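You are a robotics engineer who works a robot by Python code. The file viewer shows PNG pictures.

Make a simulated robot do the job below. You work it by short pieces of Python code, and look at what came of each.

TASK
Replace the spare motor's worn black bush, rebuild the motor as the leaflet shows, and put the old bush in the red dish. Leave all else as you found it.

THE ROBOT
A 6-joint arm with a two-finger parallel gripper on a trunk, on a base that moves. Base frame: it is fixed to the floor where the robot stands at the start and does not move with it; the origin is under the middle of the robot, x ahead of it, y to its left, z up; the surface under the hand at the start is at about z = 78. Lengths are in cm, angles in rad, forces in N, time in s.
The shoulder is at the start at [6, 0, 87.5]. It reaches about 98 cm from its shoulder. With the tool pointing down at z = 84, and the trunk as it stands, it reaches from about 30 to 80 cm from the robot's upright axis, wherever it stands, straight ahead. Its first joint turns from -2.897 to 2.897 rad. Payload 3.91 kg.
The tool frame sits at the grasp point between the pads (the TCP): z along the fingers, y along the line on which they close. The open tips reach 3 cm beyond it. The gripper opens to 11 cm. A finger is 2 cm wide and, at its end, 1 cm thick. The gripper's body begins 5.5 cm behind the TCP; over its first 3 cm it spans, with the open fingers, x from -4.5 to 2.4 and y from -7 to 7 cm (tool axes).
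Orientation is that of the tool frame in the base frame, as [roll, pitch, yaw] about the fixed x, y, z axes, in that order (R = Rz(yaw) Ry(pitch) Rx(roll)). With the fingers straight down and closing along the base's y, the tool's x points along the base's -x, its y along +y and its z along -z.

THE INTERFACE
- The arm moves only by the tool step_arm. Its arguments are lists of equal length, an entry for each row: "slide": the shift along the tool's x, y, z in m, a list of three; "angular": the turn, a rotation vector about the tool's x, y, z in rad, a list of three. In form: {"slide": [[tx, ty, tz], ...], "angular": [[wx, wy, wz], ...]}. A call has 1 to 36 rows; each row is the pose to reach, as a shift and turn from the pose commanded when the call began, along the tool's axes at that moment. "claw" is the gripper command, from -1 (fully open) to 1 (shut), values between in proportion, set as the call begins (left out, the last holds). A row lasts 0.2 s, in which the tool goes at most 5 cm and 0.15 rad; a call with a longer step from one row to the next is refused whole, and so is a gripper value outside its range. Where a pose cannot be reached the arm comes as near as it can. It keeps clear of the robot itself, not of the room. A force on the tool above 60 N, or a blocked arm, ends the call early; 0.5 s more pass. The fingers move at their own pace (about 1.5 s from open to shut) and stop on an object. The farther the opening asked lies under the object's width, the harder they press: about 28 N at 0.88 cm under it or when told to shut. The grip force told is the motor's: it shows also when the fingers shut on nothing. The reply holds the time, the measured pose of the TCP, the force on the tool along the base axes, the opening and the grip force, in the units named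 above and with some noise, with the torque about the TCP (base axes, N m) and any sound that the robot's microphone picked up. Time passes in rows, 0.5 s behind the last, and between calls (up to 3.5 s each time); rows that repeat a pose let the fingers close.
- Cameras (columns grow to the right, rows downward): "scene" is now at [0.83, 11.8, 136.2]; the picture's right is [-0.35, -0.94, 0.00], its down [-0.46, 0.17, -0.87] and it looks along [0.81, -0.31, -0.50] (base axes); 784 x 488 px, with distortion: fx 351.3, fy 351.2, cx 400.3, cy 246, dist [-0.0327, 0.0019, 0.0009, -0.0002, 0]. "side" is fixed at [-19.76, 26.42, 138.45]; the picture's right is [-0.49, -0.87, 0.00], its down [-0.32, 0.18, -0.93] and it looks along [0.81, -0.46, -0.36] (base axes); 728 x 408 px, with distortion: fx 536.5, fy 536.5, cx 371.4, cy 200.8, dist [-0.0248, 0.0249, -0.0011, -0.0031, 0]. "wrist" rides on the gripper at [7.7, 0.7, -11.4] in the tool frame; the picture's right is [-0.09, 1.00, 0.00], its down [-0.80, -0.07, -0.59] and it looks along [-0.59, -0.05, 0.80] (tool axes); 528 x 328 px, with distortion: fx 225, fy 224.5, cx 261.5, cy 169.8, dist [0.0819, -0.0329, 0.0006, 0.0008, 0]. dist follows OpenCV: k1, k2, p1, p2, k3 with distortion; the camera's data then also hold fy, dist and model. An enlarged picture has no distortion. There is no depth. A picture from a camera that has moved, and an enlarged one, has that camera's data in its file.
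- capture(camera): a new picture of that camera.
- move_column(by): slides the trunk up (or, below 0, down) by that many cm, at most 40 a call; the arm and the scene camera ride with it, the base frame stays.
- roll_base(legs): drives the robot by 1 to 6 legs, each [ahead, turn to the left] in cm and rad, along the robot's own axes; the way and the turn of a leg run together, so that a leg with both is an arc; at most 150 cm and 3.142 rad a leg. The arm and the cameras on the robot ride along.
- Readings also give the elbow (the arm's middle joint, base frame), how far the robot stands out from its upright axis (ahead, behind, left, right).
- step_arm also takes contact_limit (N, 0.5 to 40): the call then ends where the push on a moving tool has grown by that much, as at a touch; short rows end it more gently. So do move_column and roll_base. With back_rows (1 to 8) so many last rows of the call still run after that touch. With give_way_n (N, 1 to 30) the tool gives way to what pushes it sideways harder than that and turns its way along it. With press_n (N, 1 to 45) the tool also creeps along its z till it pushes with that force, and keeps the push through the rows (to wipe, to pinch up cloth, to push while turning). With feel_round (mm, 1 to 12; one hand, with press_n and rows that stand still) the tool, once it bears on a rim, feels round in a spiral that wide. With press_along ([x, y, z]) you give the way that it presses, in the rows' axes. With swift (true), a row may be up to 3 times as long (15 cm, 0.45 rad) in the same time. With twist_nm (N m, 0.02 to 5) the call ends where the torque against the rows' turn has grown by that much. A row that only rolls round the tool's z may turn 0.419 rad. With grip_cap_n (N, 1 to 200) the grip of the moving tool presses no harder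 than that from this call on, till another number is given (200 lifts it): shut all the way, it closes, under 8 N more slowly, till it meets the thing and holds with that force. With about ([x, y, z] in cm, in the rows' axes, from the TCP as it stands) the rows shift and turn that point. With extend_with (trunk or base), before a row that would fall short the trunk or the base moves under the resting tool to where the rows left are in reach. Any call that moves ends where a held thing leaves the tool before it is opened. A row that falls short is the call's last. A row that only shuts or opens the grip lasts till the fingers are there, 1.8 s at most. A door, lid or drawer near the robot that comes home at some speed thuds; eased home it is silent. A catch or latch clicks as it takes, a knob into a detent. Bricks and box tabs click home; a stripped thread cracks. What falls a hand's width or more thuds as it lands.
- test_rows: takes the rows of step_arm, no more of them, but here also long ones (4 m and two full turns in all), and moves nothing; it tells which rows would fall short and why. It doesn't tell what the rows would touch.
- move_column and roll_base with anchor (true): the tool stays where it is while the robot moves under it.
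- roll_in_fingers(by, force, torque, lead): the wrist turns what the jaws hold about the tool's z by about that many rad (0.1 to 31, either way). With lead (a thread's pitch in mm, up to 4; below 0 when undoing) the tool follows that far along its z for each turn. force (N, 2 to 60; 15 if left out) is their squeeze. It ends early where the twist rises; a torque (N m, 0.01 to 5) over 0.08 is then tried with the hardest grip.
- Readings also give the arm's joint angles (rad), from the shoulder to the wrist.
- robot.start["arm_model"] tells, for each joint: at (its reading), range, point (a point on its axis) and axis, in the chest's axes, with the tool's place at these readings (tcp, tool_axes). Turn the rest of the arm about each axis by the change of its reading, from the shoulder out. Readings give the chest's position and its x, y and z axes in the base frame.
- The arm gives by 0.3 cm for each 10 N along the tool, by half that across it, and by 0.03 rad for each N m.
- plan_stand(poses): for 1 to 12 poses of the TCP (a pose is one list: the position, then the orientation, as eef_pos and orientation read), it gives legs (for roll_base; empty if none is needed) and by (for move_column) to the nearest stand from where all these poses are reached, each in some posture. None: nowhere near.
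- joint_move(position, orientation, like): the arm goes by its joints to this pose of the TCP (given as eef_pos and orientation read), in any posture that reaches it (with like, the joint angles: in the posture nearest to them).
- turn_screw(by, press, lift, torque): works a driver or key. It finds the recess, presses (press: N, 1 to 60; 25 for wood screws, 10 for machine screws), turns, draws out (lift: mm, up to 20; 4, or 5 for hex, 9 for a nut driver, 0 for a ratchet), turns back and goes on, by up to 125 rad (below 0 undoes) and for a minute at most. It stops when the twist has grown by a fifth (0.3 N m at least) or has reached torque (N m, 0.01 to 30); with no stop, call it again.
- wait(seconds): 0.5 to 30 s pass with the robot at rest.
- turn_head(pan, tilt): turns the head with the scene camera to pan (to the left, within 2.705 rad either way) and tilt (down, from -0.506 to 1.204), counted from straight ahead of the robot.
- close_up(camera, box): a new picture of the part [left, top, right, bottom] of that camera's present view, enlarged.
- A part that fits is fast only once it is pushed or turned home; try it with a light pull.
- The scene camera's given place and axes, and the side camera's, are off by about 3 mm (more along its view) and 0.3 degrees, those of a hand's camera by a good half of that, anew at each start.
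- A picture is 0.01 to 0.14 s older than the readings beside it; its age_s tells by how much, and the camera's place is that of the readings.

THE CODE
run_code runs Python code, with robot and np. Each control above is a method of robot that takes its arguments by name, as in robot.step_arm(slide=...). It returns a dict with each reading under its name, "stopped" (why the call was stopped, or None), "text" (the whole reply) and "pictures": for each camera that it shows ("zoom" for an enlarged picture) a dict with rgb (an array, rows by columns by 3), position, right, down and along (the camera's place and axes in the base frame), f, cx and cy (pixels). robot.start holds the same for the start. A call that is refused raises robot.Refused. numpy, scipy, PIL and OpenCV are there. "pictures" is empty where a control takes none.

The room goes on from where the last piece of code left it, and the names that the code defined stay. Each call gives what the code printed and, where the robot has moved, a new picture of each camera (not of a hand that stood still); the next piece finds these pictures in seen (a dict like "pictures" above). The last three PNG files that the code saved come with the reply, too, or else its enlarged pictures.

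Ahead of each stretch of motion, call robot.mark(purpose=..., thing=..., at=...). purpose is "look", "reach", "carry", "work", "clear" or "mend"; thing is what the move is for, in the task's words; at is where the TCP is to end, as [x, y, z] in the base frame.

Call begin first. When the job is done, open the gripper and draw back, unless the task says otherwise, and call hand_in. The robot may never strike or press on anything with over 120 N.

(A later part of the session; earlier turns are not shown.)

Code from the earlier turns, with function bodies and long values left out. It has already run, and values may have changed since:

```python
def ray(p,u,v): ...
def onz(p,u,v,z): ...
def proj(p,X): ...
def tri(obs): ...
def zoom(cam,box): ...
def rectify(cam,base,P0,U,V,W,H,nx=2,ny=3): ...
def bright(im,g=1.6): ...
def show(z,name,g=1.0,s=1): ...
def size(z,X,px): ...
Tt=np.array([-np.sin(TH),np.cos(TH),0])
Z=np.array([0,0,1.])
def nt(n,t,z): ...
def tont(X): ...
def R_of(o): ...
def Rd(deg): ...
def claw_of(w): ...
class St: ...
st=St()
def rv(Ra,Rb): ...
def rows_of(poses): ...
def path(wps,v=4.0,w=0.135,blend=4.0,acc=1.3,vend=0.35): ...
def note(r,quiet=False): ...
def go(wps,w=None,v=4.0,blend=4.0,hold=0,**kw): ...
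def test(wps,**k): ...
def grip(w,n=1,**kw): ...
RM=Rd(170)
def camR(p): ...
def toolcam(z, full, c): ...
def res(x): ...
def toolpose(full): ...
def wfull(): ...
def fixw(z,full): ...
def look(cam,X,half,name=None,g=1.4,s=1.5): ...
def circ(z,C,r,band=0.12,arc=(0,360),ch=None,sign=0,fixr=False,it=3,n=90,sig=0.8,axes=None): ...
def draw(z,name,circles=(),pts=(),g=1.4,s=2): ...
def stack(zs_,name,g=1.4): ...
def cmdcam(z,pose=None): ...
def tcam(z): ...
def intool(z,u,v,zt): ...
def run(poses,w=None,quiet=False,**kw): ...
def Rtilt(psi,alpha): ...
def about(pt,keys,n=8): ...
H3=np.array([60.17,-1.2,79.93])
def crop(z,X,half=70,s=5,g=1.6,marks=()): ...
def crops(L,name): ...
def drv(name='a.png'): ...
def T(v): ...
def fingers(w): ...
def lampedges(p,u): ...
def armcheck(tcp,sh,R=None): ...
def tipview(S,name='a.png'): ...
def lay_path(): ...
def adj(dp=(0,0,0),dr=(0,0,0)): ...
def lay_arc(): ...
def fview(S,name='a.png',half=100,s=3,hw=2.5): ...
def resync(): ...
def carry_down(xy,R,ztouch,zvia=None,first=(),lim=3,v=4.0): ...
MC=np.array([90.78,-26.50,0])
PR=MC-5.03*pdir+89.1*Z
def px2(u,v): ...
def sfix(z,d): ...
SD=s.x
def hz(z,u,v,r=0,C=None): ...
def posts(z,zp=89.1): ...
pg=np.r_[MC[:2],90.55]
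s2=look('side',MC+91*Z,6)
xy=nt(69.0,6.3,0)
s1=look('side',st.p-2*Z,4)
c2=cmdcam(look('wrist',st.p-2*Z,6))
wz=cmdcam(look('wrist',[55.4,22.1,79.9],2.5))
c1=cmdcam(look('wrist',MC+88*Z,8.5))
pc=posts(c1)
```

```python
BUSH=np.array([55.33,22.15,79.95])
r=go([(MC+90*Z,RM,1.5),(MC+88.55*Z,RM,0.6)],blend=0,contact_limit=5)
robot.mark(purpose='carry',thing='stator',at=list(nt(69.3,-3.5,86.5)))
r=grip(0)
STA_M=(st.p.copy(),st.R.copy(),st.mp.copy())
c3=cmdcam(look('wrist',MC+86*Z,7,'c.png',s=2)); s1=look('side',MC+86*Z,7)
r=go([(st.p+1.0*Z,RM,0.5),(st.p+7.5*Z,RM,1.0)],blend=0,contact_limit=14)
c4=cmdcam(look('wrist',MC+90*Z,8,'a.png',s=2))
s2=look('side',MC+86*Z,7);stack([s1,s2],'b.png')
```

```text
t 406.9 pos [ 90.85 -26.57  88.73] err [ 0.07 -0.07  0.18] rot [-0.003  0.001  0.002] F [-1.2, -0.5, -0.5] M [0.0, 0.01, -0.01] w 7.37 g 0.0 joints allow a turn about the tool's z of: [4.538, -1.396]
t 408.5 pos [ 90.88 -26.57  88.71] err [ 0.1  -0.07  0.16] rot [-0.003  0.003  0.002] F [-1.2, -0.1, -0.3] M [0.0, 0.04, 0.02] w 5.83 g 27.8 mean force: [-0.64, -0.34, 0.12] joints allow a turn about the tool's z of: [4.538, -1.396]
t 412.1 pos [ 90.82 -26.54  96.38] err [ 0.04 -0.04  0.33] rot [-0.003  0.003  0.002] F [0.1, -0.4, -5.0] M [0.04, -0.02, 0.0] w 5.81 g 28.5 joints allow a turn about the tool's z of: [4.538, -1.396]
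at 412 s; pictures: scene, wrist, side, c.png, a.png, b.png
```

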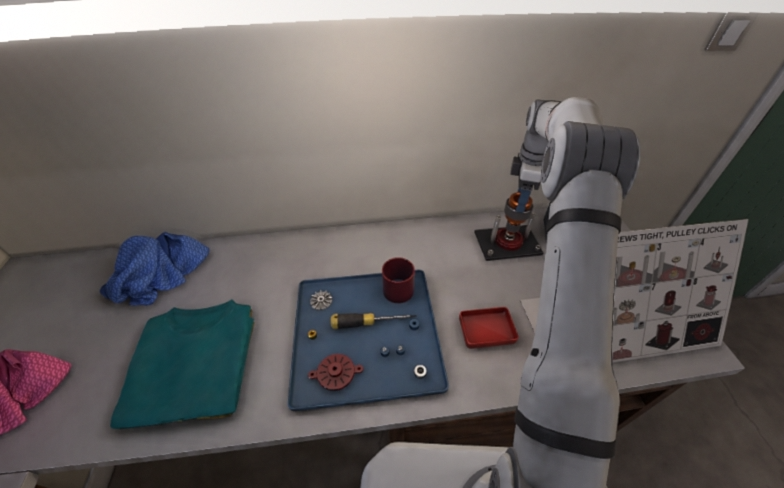

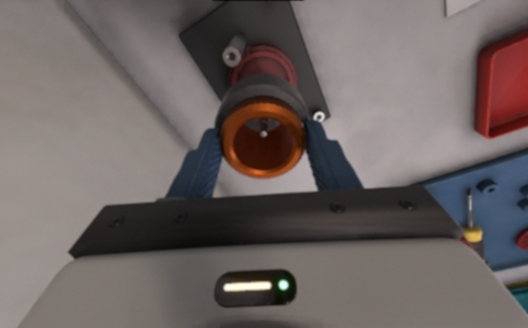

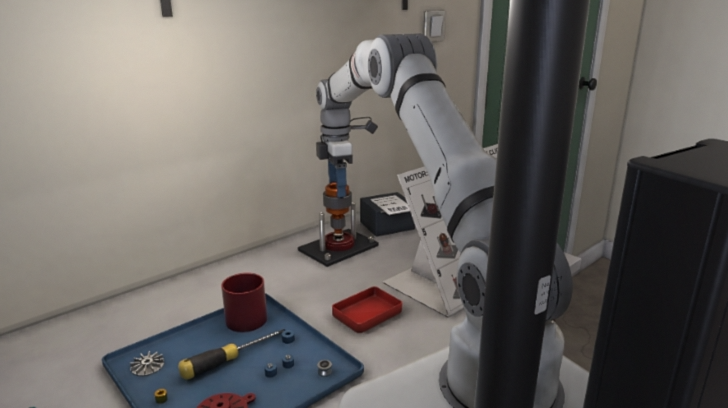

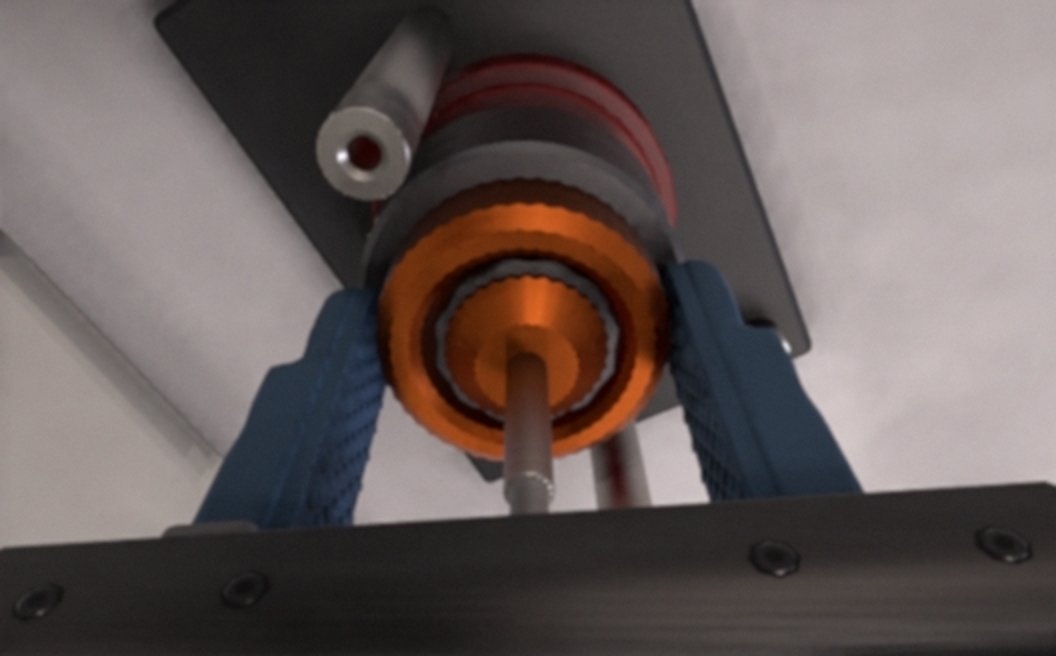

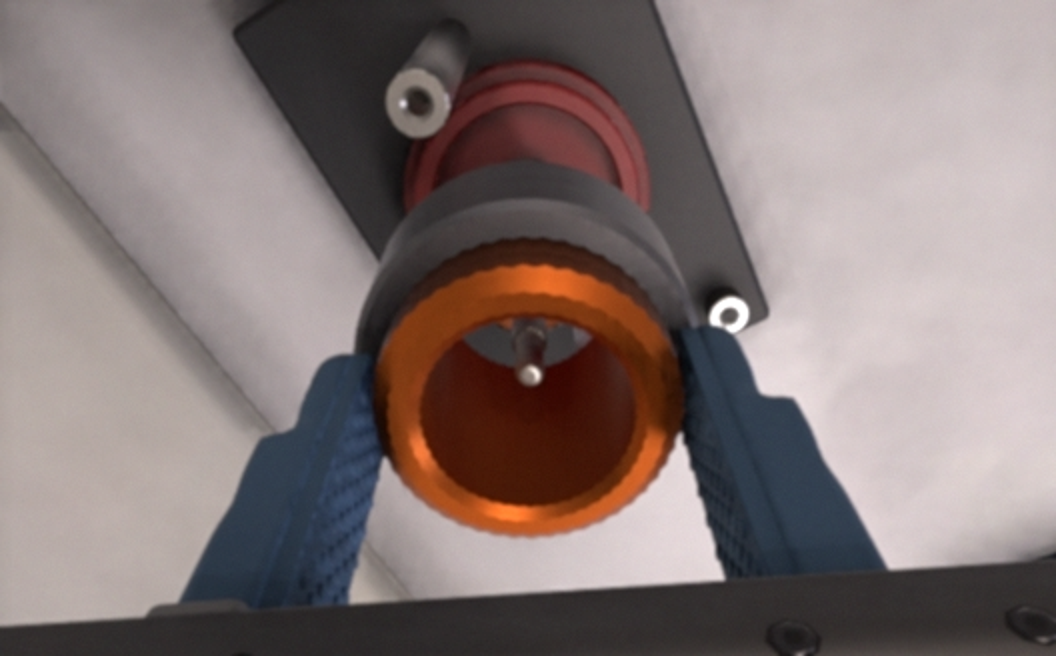

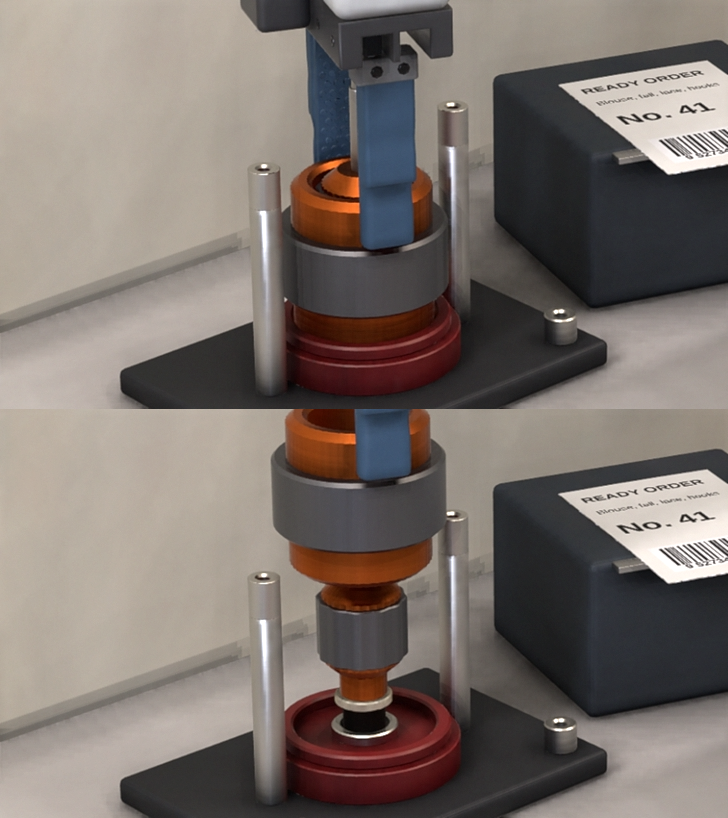

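```python
xy=nt(69.2,-3.2,0)
wps=[(np.r_[st.p[:2],103.8],RM,2.0),(nt(76,-30,102.5),RM),(xy+100.5*Z,RM),(xy+87.3*Z,RM,2.5)]
r=go(wps,blend=2.2)
r=go([(xy+85.3*Z,RM,0.25)],contact_limit=5)
STA_T=(st.p.copy(),st.R.copy(),st.mp.copy())
sa=look('side',MC+88.8*Z,4); sb=look('side',MC+82.5*Z,4)
show(sa,'a.png',1.3,2); show(sb,'b.png',1.5,2)
```

```text
t 417.1 pos [67.91 13.64 87.37] err [ 0.   -0.04  0.07] rot [-0.004  0.003  0.003] F [0.4, -0.3, -4.8] M [-0.02, -0.02, 0.03] w 5.8 g 27.9 joints allow a turn about the tool's z of: [3.665, -2.094]
t 418.7 pos [67.93 13.62 86.46] err [ 0.02  -0.06  -0.002] rot [-0.005  0.001  0.002] F [-0.6, -0.2, -4.7] M [0.03, 0.0, 0.01] w 5.8 g 27.8 joints allow a turn about the tool's z of: [3.665, -2.094] stopped in row 6: the force on the tool changed by as much as was asked; the commanded pose now lies on the row's line, as far along as the tool got
cmd now [67.91  13.68  86.462]
at 419 s; pictures: scene, wrist, side, a.png, b.png
```

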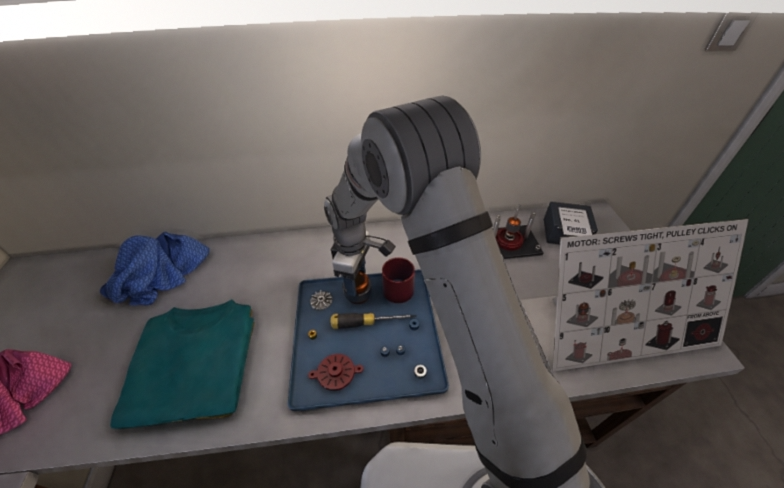

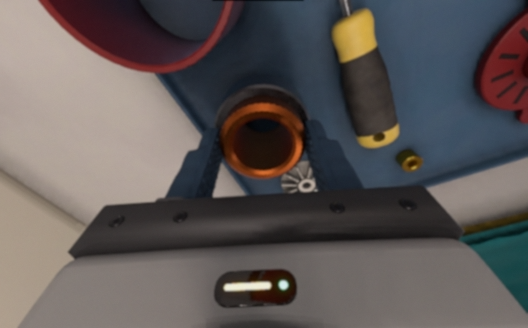

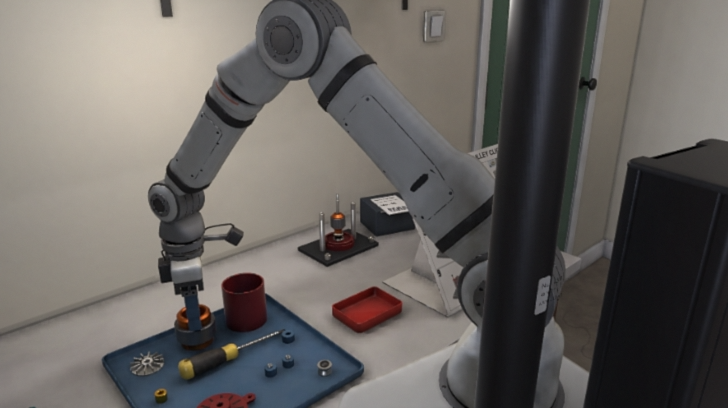

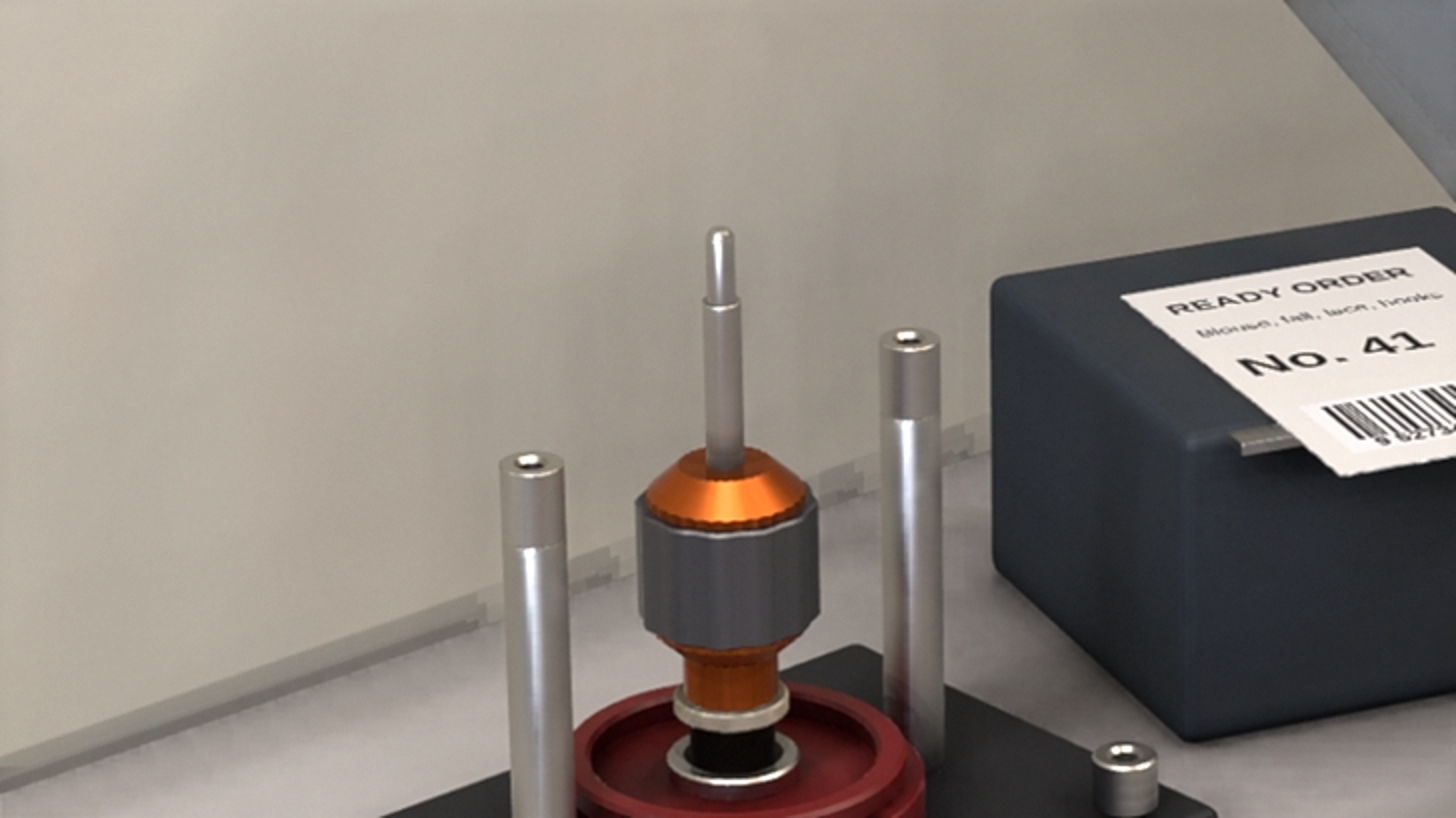

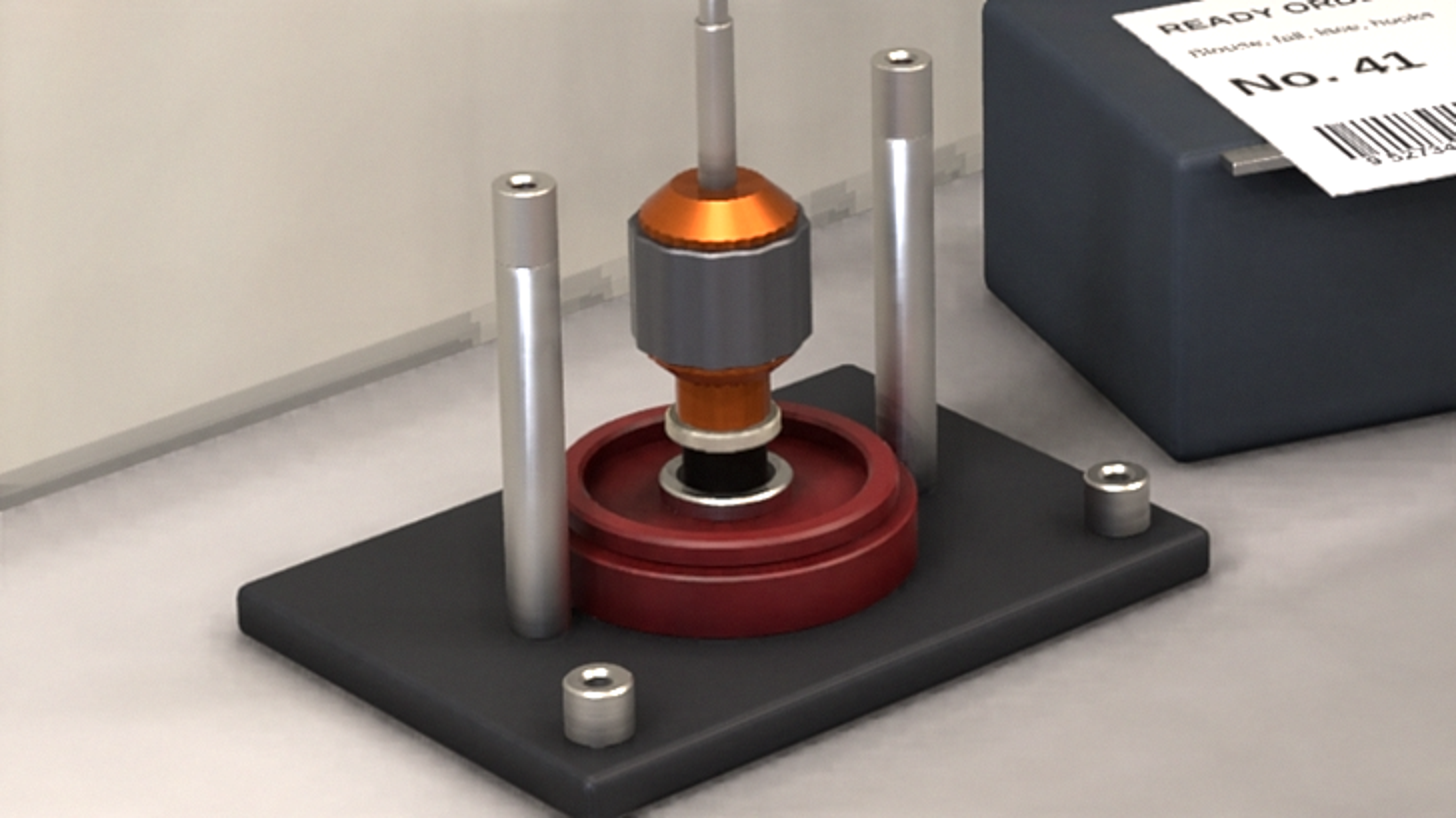

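```python
SA=sfix(sa,SD);SB=sfix(sb,SD)
f2=lambda *a:[tuple(map(float,x)) for x in a]
print('rotor r',f2(hz(SB,630,290),hz(SB,812,290)),'core top/bottom',f2(hz(SB,720,252,1.87),hz(SB,720,368,1.87)),'cone top',f2(hz(SB,717,185)))
print('washer',f2(hz(SB,665,425),hz(SB,781,420)),'top/bottom',f2(hz(SB,723,436,1.2),hz(SB,723,451,1.2)))
print('bush',f2(hz(SB,682,470),hz(SB,768,470)),'ring',f2(hz(SB,659,480),hz(SB,793,478)),'ring top, floor',f2(hz(SB,726,504,1.38),hz(SB,726,519,1.38)))
print('bell inner',f2(hz(SB,583,475),hz(SB,870,475)))
robot.mark(purpose='clear',thing='stator',at=list(st.p+6*Z))
r=grip(7.2)
robot.mark(purpose='reach',thing='rotor',at=list(MC+91*Z))
r=go([(st.p+7*Z,RM),(nt(74,-20,97.5),RM)],blend=3) if False else None
r=go([(st.p+7.5*Z,RM),(nt(78,-34,99),RM),(MC+99*Z,RM),(MC+94*Z,RM,1.5)],blend=3)
c1=cmdcam(look('wrist',MC+88*Z,8.5)); pc=posts(c1); print(pc, pc[0]-MC)
draw(c1,'a.png')
```

```text
rotor r [(85.33, -1.88), (85.22, 1.87)] core top/bottom [(86.93, -0.01), (84.35, -0.07)] cone top [(87.63, -0.04)]
washer [(82.24, -1.24), (82.28, 1.18)] top/bottom [(82.5, -0.04), (82.16, -0.05)]
bush [(81.2, -0.91), (81.14, 0.88)] ring [(80.98, -1.4), (80.94, 1.4)] ring top, floor [(81.04, -0.01), (80.69, -0.02)]
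bell inner [(81.15, -2.98), (80.96, 3.02)]
t 419.8 pos [67.83 13.67 86.64] err [-0.08  -0.01   0.178] rot [-0.004  0.003  0.002] F [-0.6, 0.2, 0.5] M [-0.01, 0.02, 0.0] w 7.23 g 0.0 mean force: [-0.03, -0.25, -1.04] joints allow a turn about the tool's z of: [3.665, -2.094]
t 423.9 pos [ 90.77 -26.66  94.3 ] err [-0.01 -0.16  0.3 ] rot [-0.004  0.003  0.002] F [-1.1, -0.2, 0.3] M [0.04, 0.01, 0.0] w 7.23 g 0.1 joints allow a turn about the tool's z of: [4.538, -1.396]
(array([ 90.854, -26.46 ,  88.795]), ((0.273, 0.0166), (0.651, 0.0066))) [ 0.074  0.04  88.795]
at 424 s; pictures: scene, wrist, side, a.png
```

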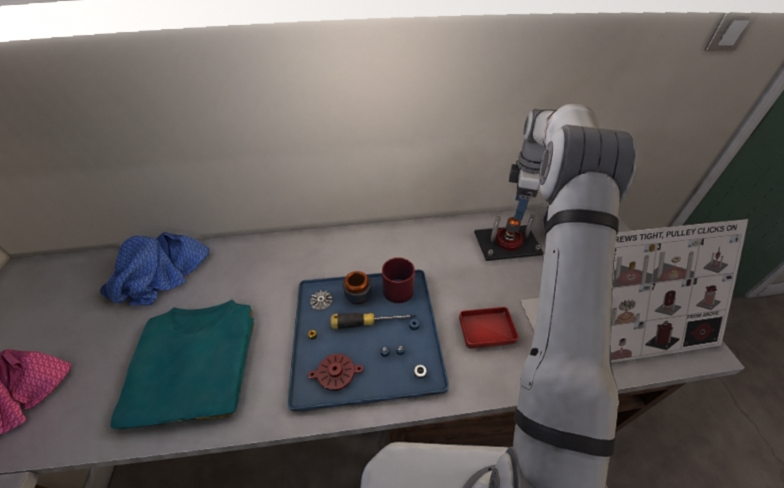

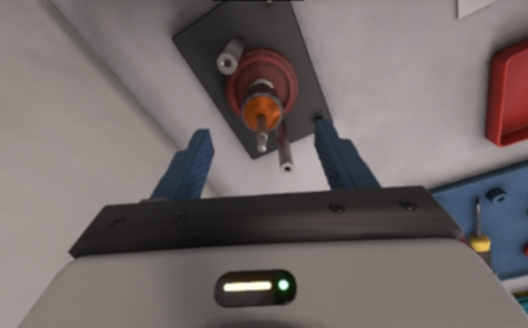

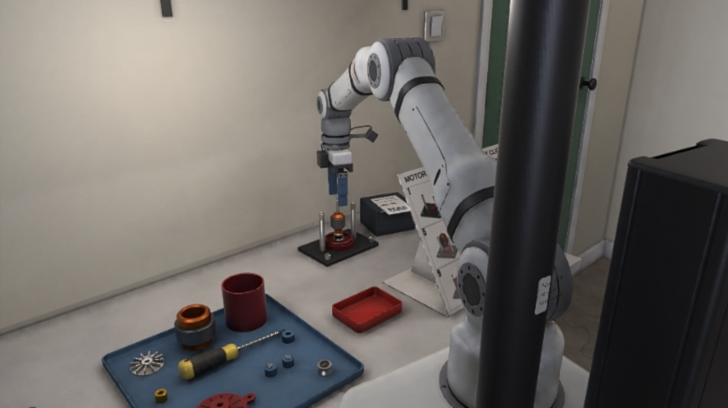

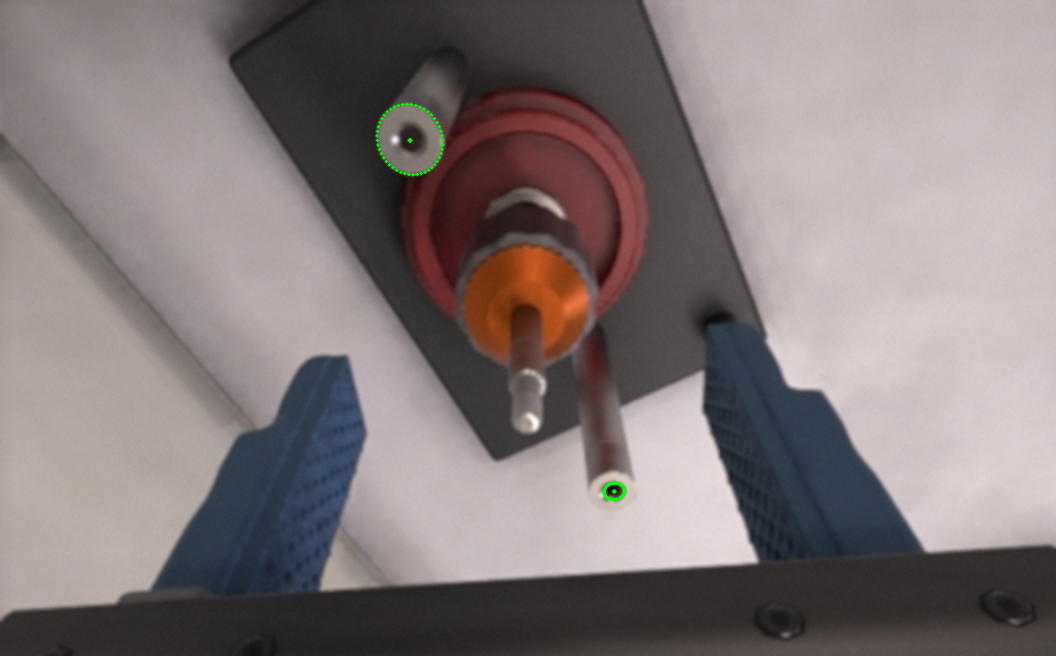

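```python
adj((-0.06,-0.06,0.27))
r=go([(MC+91.0*Z,RM,0.8)],w=2.4,contact_limit=5)
robot.mark(purpose='carry',thing='rotor',at=list(H3+8.5*Z))
r=grip(0)
ROT_M=(st.p.copy(),st.R.copy(),st.mp.copy())
s1=look('side',MC+85*Z,6)
r=go([(st.p+2.2*Z,RM,0.4),(st.p+3.3*Z,RM,0.6)],blend=0,contact_limit=8)
c4=cmdcam(look('wrist',MC+85*Z,6,'a.png',s=2))
s2=look('side',MC+84*Z,4);h2=look('scene',MC+84*Z,4);stack([s1,s2,h2],'b.png')
```

```text
t 425.6 pos [ 90.8  -26.56  90.98] err [ 0.02 -0.06 -0.02] rot [-0.005 -0.004  0.003] F [0.3, -0.8, 0.7] M [0.01, 0.01, 0.02] w 2.38 g 0.0 joints allow a turn about the tool's z of: [4.538, -1.396]
t 426.4 pos [ 90.82 -26.56  90.96] err [ 0.04 -0.06 -0.04] rot [-0.005 -0.003  0.003] F [-1.1, 0.3, -0.4] M [-0.01, 0.03, 0.02] w 0.76 g 28.5 mean force: [-0.46, 0.28, 0.21] joints allow a turn about the tool's z of: [4.538, -1.396]
t 428.4 pos [ 90.82 -26.5   94.16] err [ 0.04  0.   -0.14] rot [-0.005 -0.003  0.003] F [0.5, -0.6, -2.6] M [0.02, 0.03, 0.0] w 0.75 g 28.4 joints allow a turn about the tool's z of: [4.538, -1.396]
at 428 s; pictures: scene, wrist, side, a.png, b.png
```

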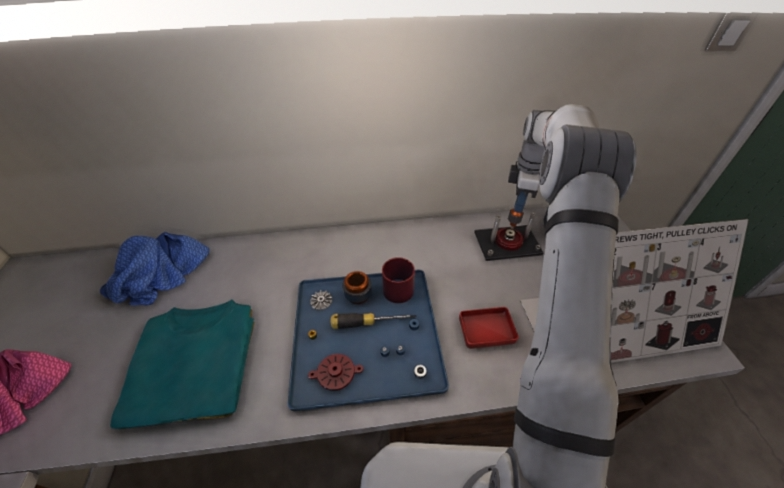

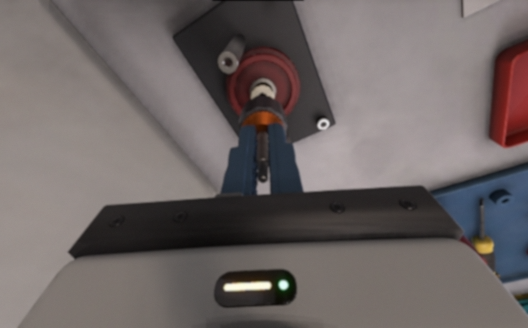

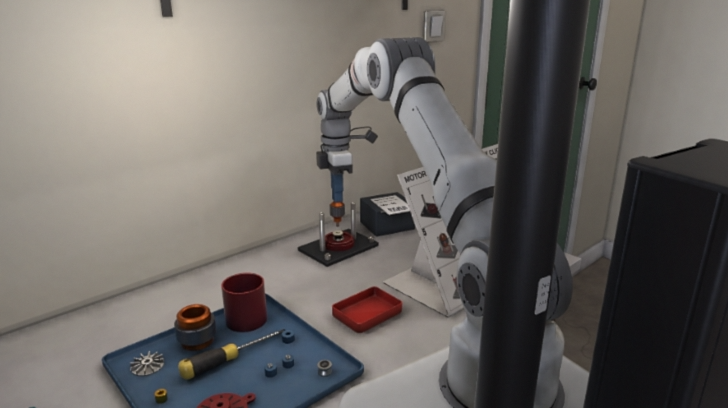

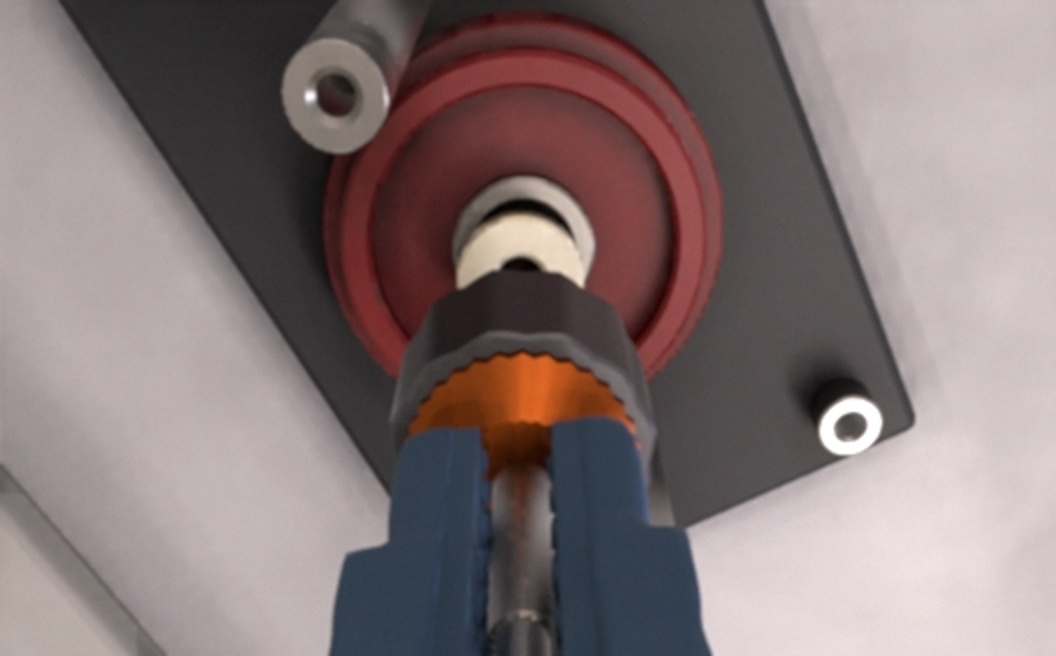

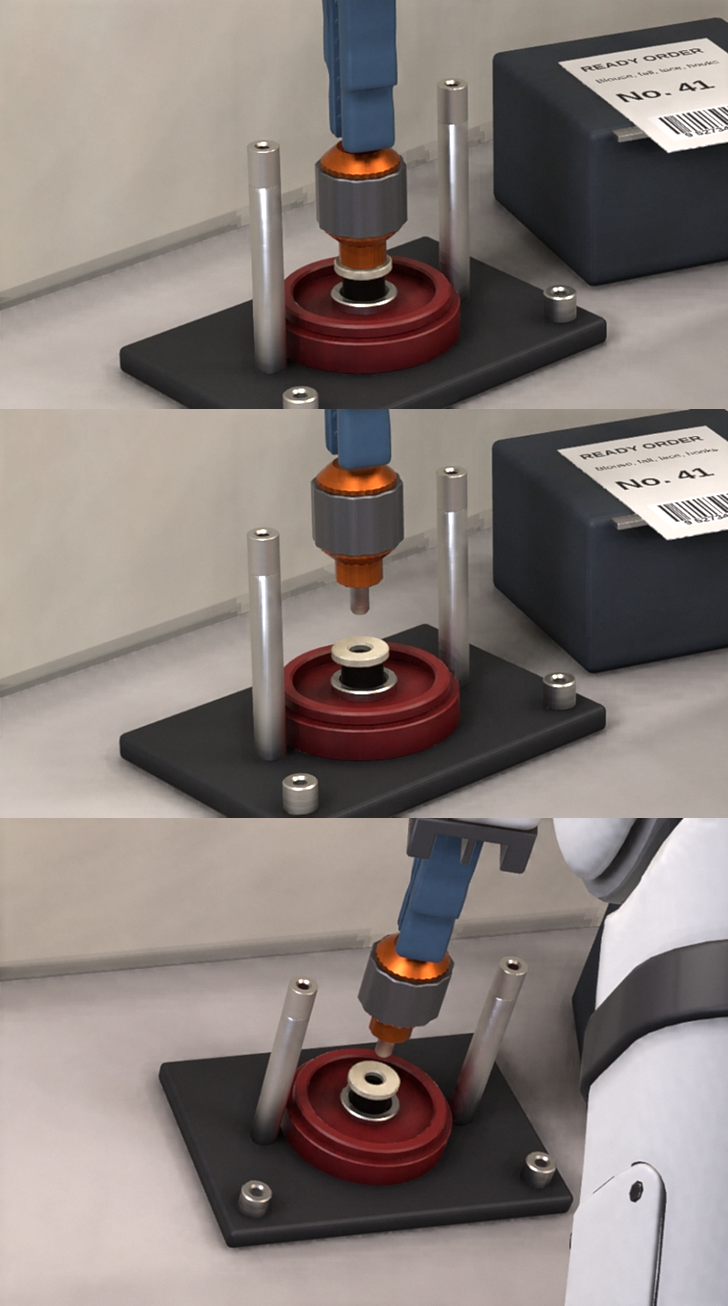

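```python
sR0=look('side',MC+84*Z,4); ROT_UP=(st.p.copy(),st.mp.copy())
H3=np.array([60.27,-1.3,79.85])
r=go([(np.r_[st.p[:2],102],RM,2.5),(nt(68,-29,100),RM),(H3+15*Z,RM),(H3+10.95*Z,RM,1.5)],blend=2.5)
w_=cmdcam(look('wrist',H3,3)); s_=look('side',H3+.5*Z,2);h_=look('scene',H3+.5*Z,2)
crops([crop(w_,H3,half=100,s=3,g=1.5,marks=[T([0,0,10.95])]),crop(s_,H3+.7*Z,half=100,s=3),crop(h_,H3+.7*Z,half=100,s=3)],'a.png')
```

```text
t 432.6 pos [60.45 -1.51 90.55] err [ 0.18 -0.21 -0.25] rot [-0.005 -0.004  0.003] F [-0.4, 0.0, -1.8] M [0.0, 0.01, -0.01] w 0.75 g 28.0 joints allow a turn about the tool's z of: [4.014, -1.92]
at 433 s; pictures: scene, wrist, side, a.png
```

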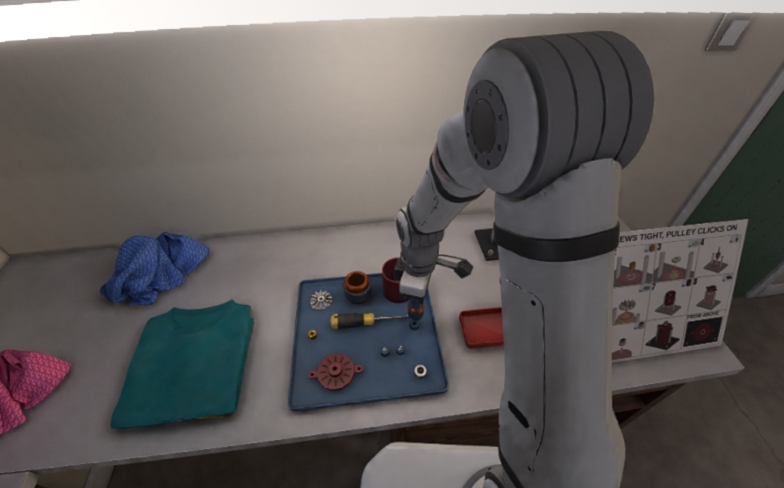

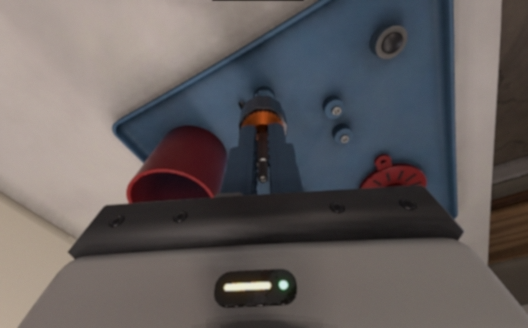

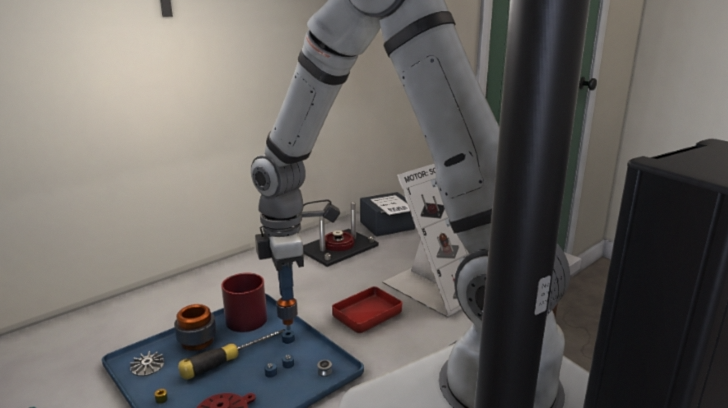

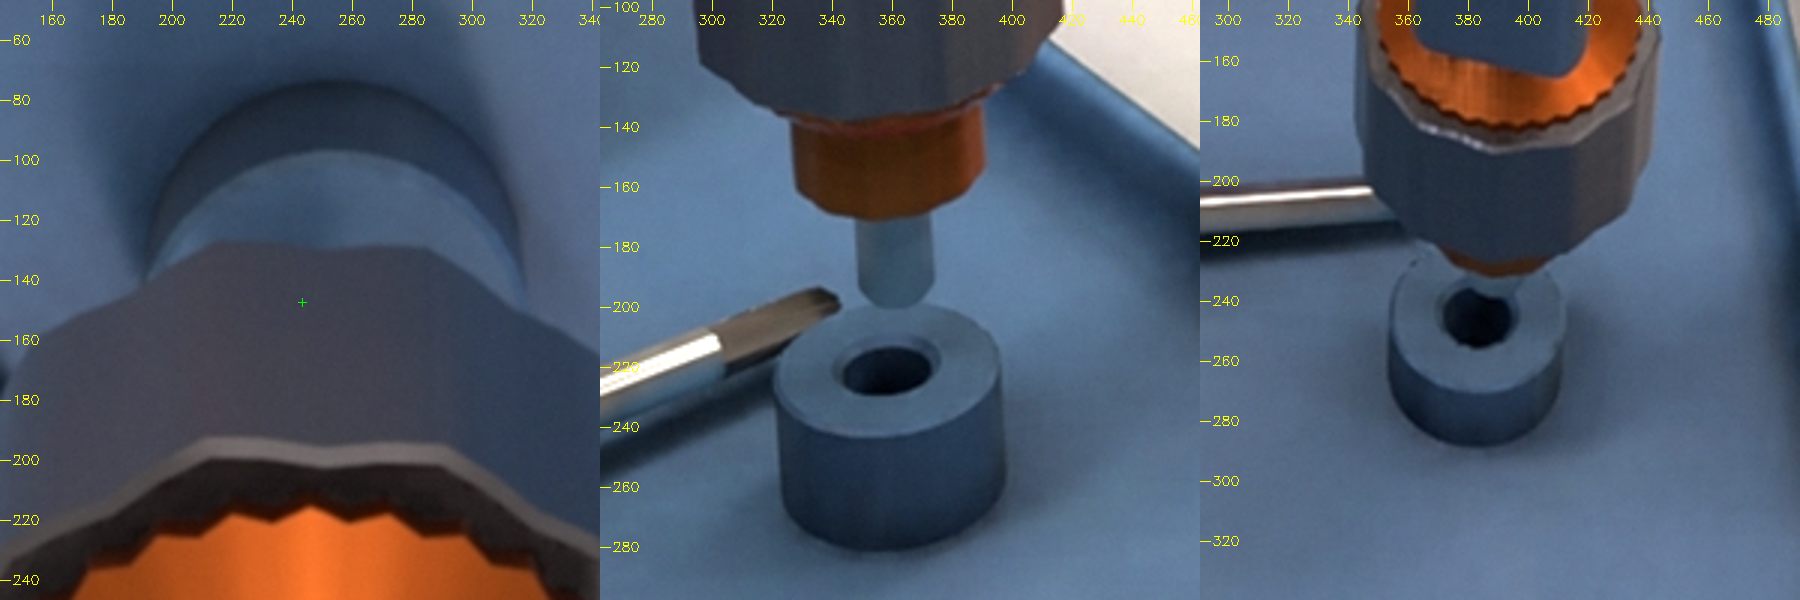

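```python
p0=T([-0.16,0.17,0.4])
r=go([(p0,RM,0.4),(np.r_[p0[:2],88.0],RM,0.3)],blend=0.05,contact_limit=4)
ROT_T=(st.p.copy(),st.R.copy(),st.mp.copy())
s_=look('side',H3+2*Z,4);h_=look('scene',H3+2*Z,4);stack([s_,h_],'b.png')
```

```text
t 435.1 pos [60.08 -1.12 88.47] err [-0.05  -0.007  0.003] rot [-0.005 -0.004  0.003] F [0.0, 0.3, -0.8] M [-0.01, -0.01, 0.0] w 0.75 g 27.7 joints allow a turn about the tool's z of: [4.014, -1.92] stopped in row 10: the force on the tool changed by as much as was asked; the commanded pose now lies on the row's line, as far along as the tool got
cmd now [60.13  -1.113 88.467]
at 435 s; pictures: scene, wrist, side, b.png
```

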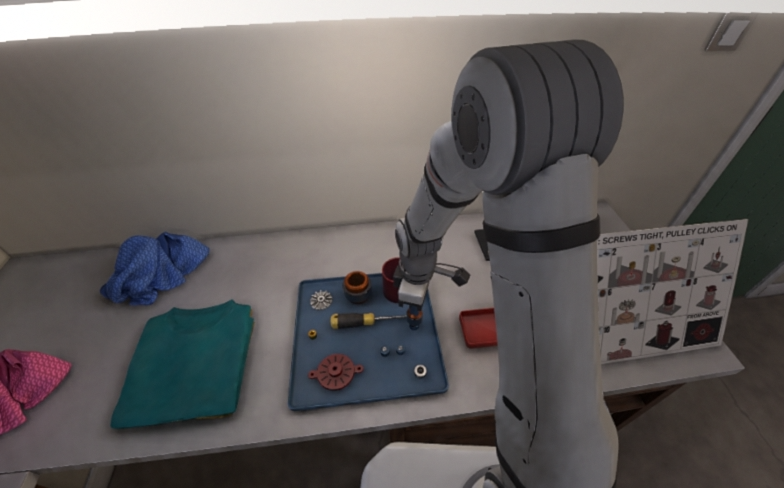

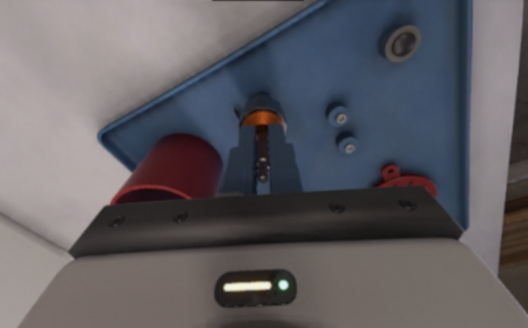

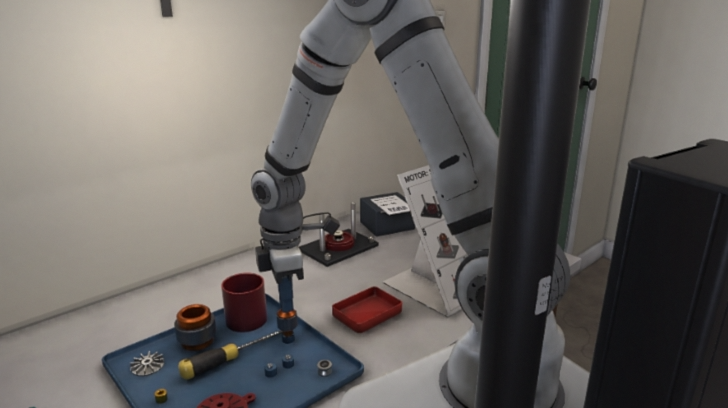

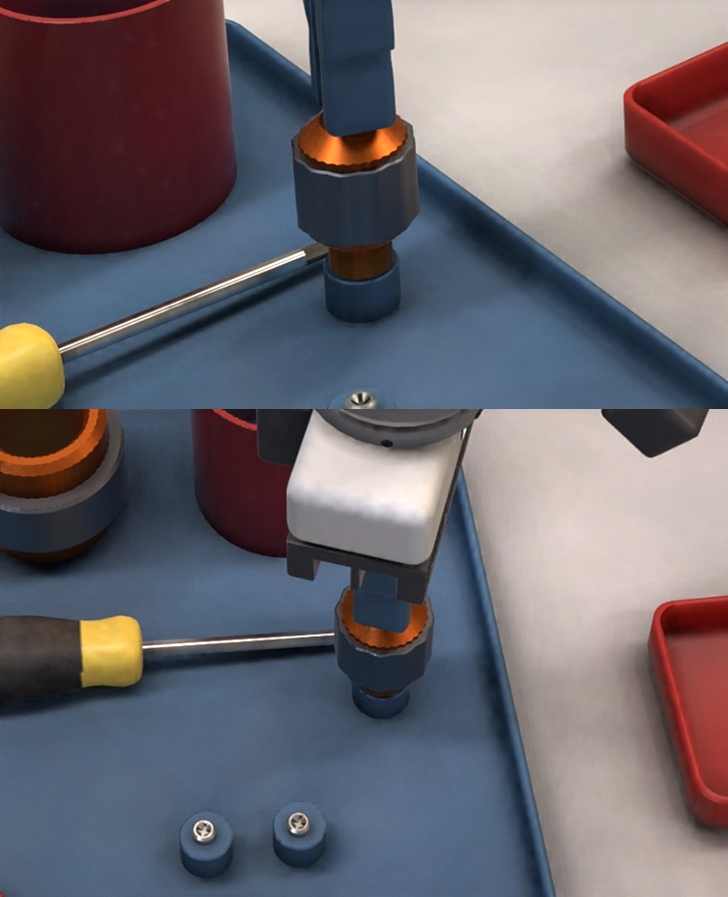

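```python
robot.mark(purpose='clear',thing='rotor',at=list(st.p+8*Z))
r=grip(3.6)
robot.mark(purpose='reach',thing='washer',at=list(MC+85.05*Z))
r=go([(st.p+9*Z,RM),(nt(70,-31,97.5),RM),(MC+97*Z,RM),(MC+87.5*Z,RM,2.0)],blend=3)
c1=cmdcam(look('wrist',MC+82*Z,4))
print('ring',circ(c1,MC+81.18*Z,3.0,band=0.25,arc=(-170,10)),'washer',circ(c1,MC+82.5*Z,1.2,band=0.2,arc=(10,170)))
c0=cmdcam(look('wrist',MC+86*Z,9)); print('R post',circ(c0,PR,0.65,band=0.3)[0]-PR)
draw(c1,'a.png')
s_=look('side',MC+84*Z,4);h_=look('scene',MC+84*Z,4);stack([s_,h_],'b.png')
```

```text
t 435.9 pos [60.09 -1.11 88.29] err [-0.04   0.003 -0.177] rot [-0.005 -0.003  0.003] F [-0.6, -0.4, -0.4] M [-0.03, 0.02, 0.0] w 3.56 g 0.1 mean force: [0.41, -0.11, -0.39] joints allow a turn about the tool's z of: [4.014, -1.92]
t 440.1 pos [ 90.85 -26.59  87.4 ] err [ 0.07 -0.09 -0.1 ] rot [-0.005 -0.003  0.003] F [1.0, 0.4, 0.5] M [0.02, 0.01, 0.0] w 3.56 g 0.1 joints allow a turn about the tool's z of: [4.538, -1.396]
ring (array([ 90.693, -26.477,  81.18 ]), 3.111, 0.005) washer (array([ 90.773, -26.399,  82.5  ]), 1.202, 0.0042)
R post [-0.073 -0.029  0.   ]
at 440 s; pictures: scene, wrist, side, a.png, b.png
```

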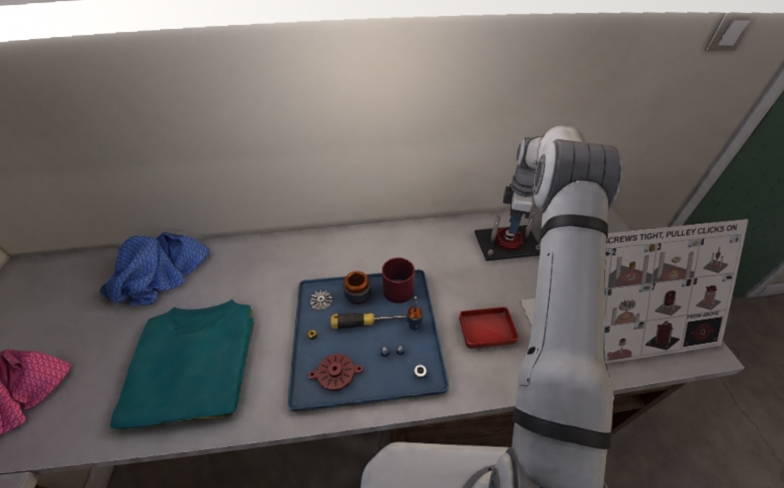

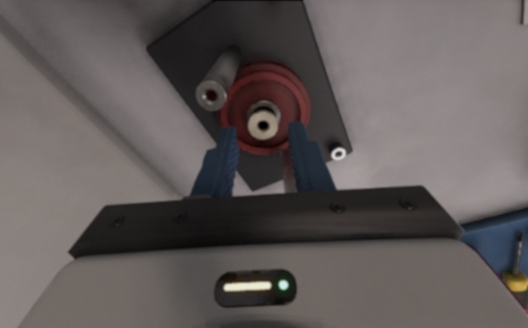

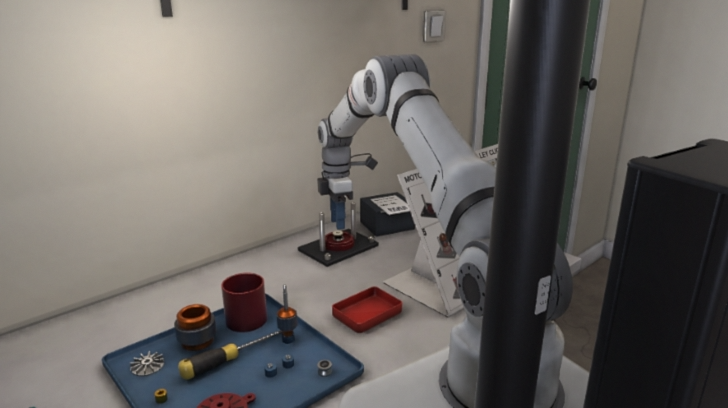

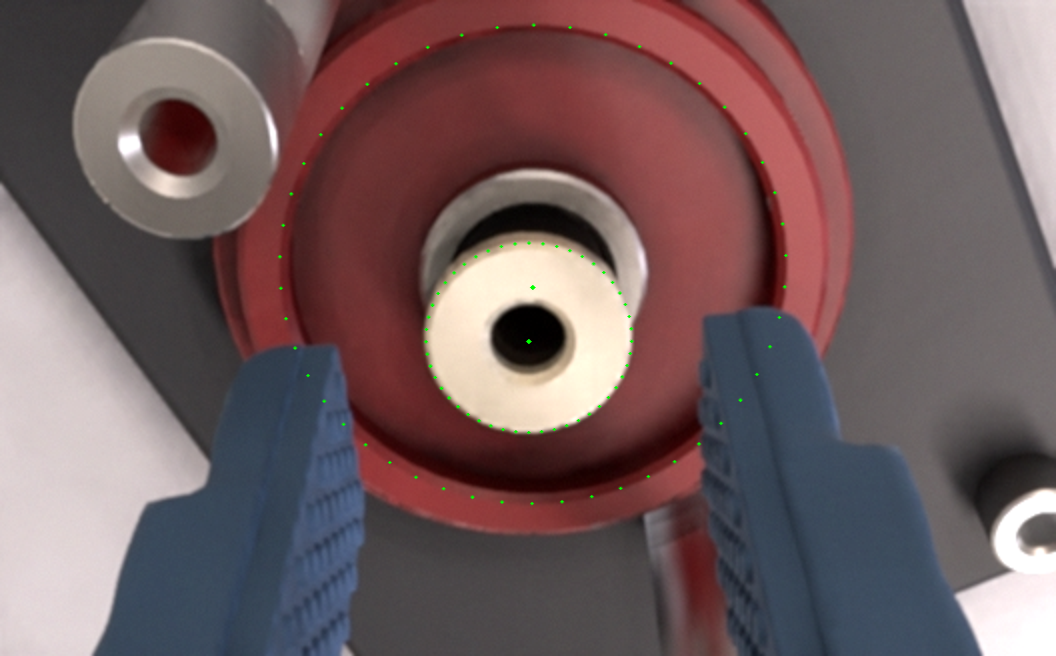

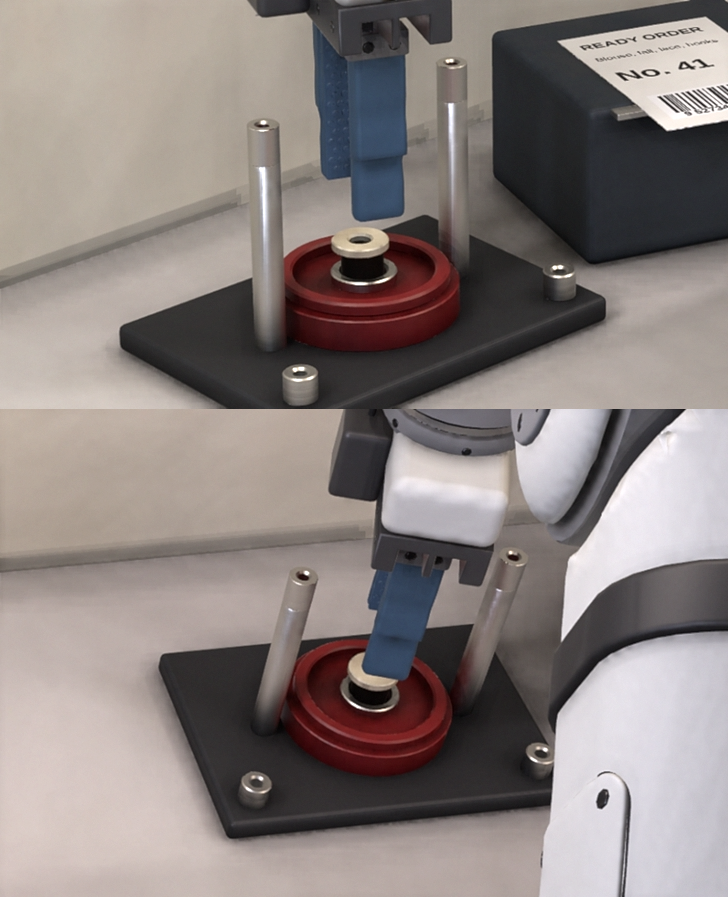

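```python
pg=np.array([90.77,-26.42,85.05])
r=go([(pg,RM,0.8)],contact_limit=4)
robot.mark(purpose='carry',thing='washer',at=list(nt(46.8,-8.3,81.5)))
r=grip(0,grip_cap_n=12)
WAS_M=(st.p.copy(),st.R.copy(),st.mp.copy())
c3=cmdcam(look('wrist',MC+82*Z,3.5)); print(circ(tcam(c3),[0,0,2.55],1.2,band=0.2,arc=[(-50,50),(130,230)]))
s1=look('side',MC+83*Z,4)
r=go([(st.p+0.6*Z,RM,0.5),(st.p+3*Z,RM,1.5)],blend=0)
c4=cmdcam(look('wrist',MC+83*Z,3.5,'a.png',s=2))
s2=look('side',MC+83*Z,4);stack([s1,s2],'b.png')
```

```text
t 441.6 pos [ 90.9  -26.49  85.02] err [ 0.13 -0.07 -0.03] rot [-0.005 -0.003  0.003] F [-0.1, 0.0, -0.5] M [0.01, -0.02, 0.02] w 3.56 g 0.1 joints allow a turn about the tool's z of: [4.538, -1.396]
t 443.1 pos [ 90.92 -26.49  85.06] err [ 0.15 -0.07  0.01] rot [-0.005 -0.003  0.003] F [0.7, -0.1, -0.3] M [0.0, -0.03, -0.02] w 2.29 g 10.3 mean force: [0.04, -0.25, 0.08] joints allow a turn about the tool's z of: [4.538, -1.396]
(array([ 0.11 , -0.001,  2.55 ]), 1.267, 0.0084)
t 444.6 pos [ 90.79 -26.34  87.97] err [ 0.02  0.08 -0.08] rot [-0.005 -0.003  0.003] F [0.7, -0.2, -0.1] M [0.0, 0.0, -0.02] w 2.29 g 10.2 joints allow a turn about the tool's z of: [4.538, -1.396]
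at 445 s; pictures: scene, wrist, side, a.png, b.png
```

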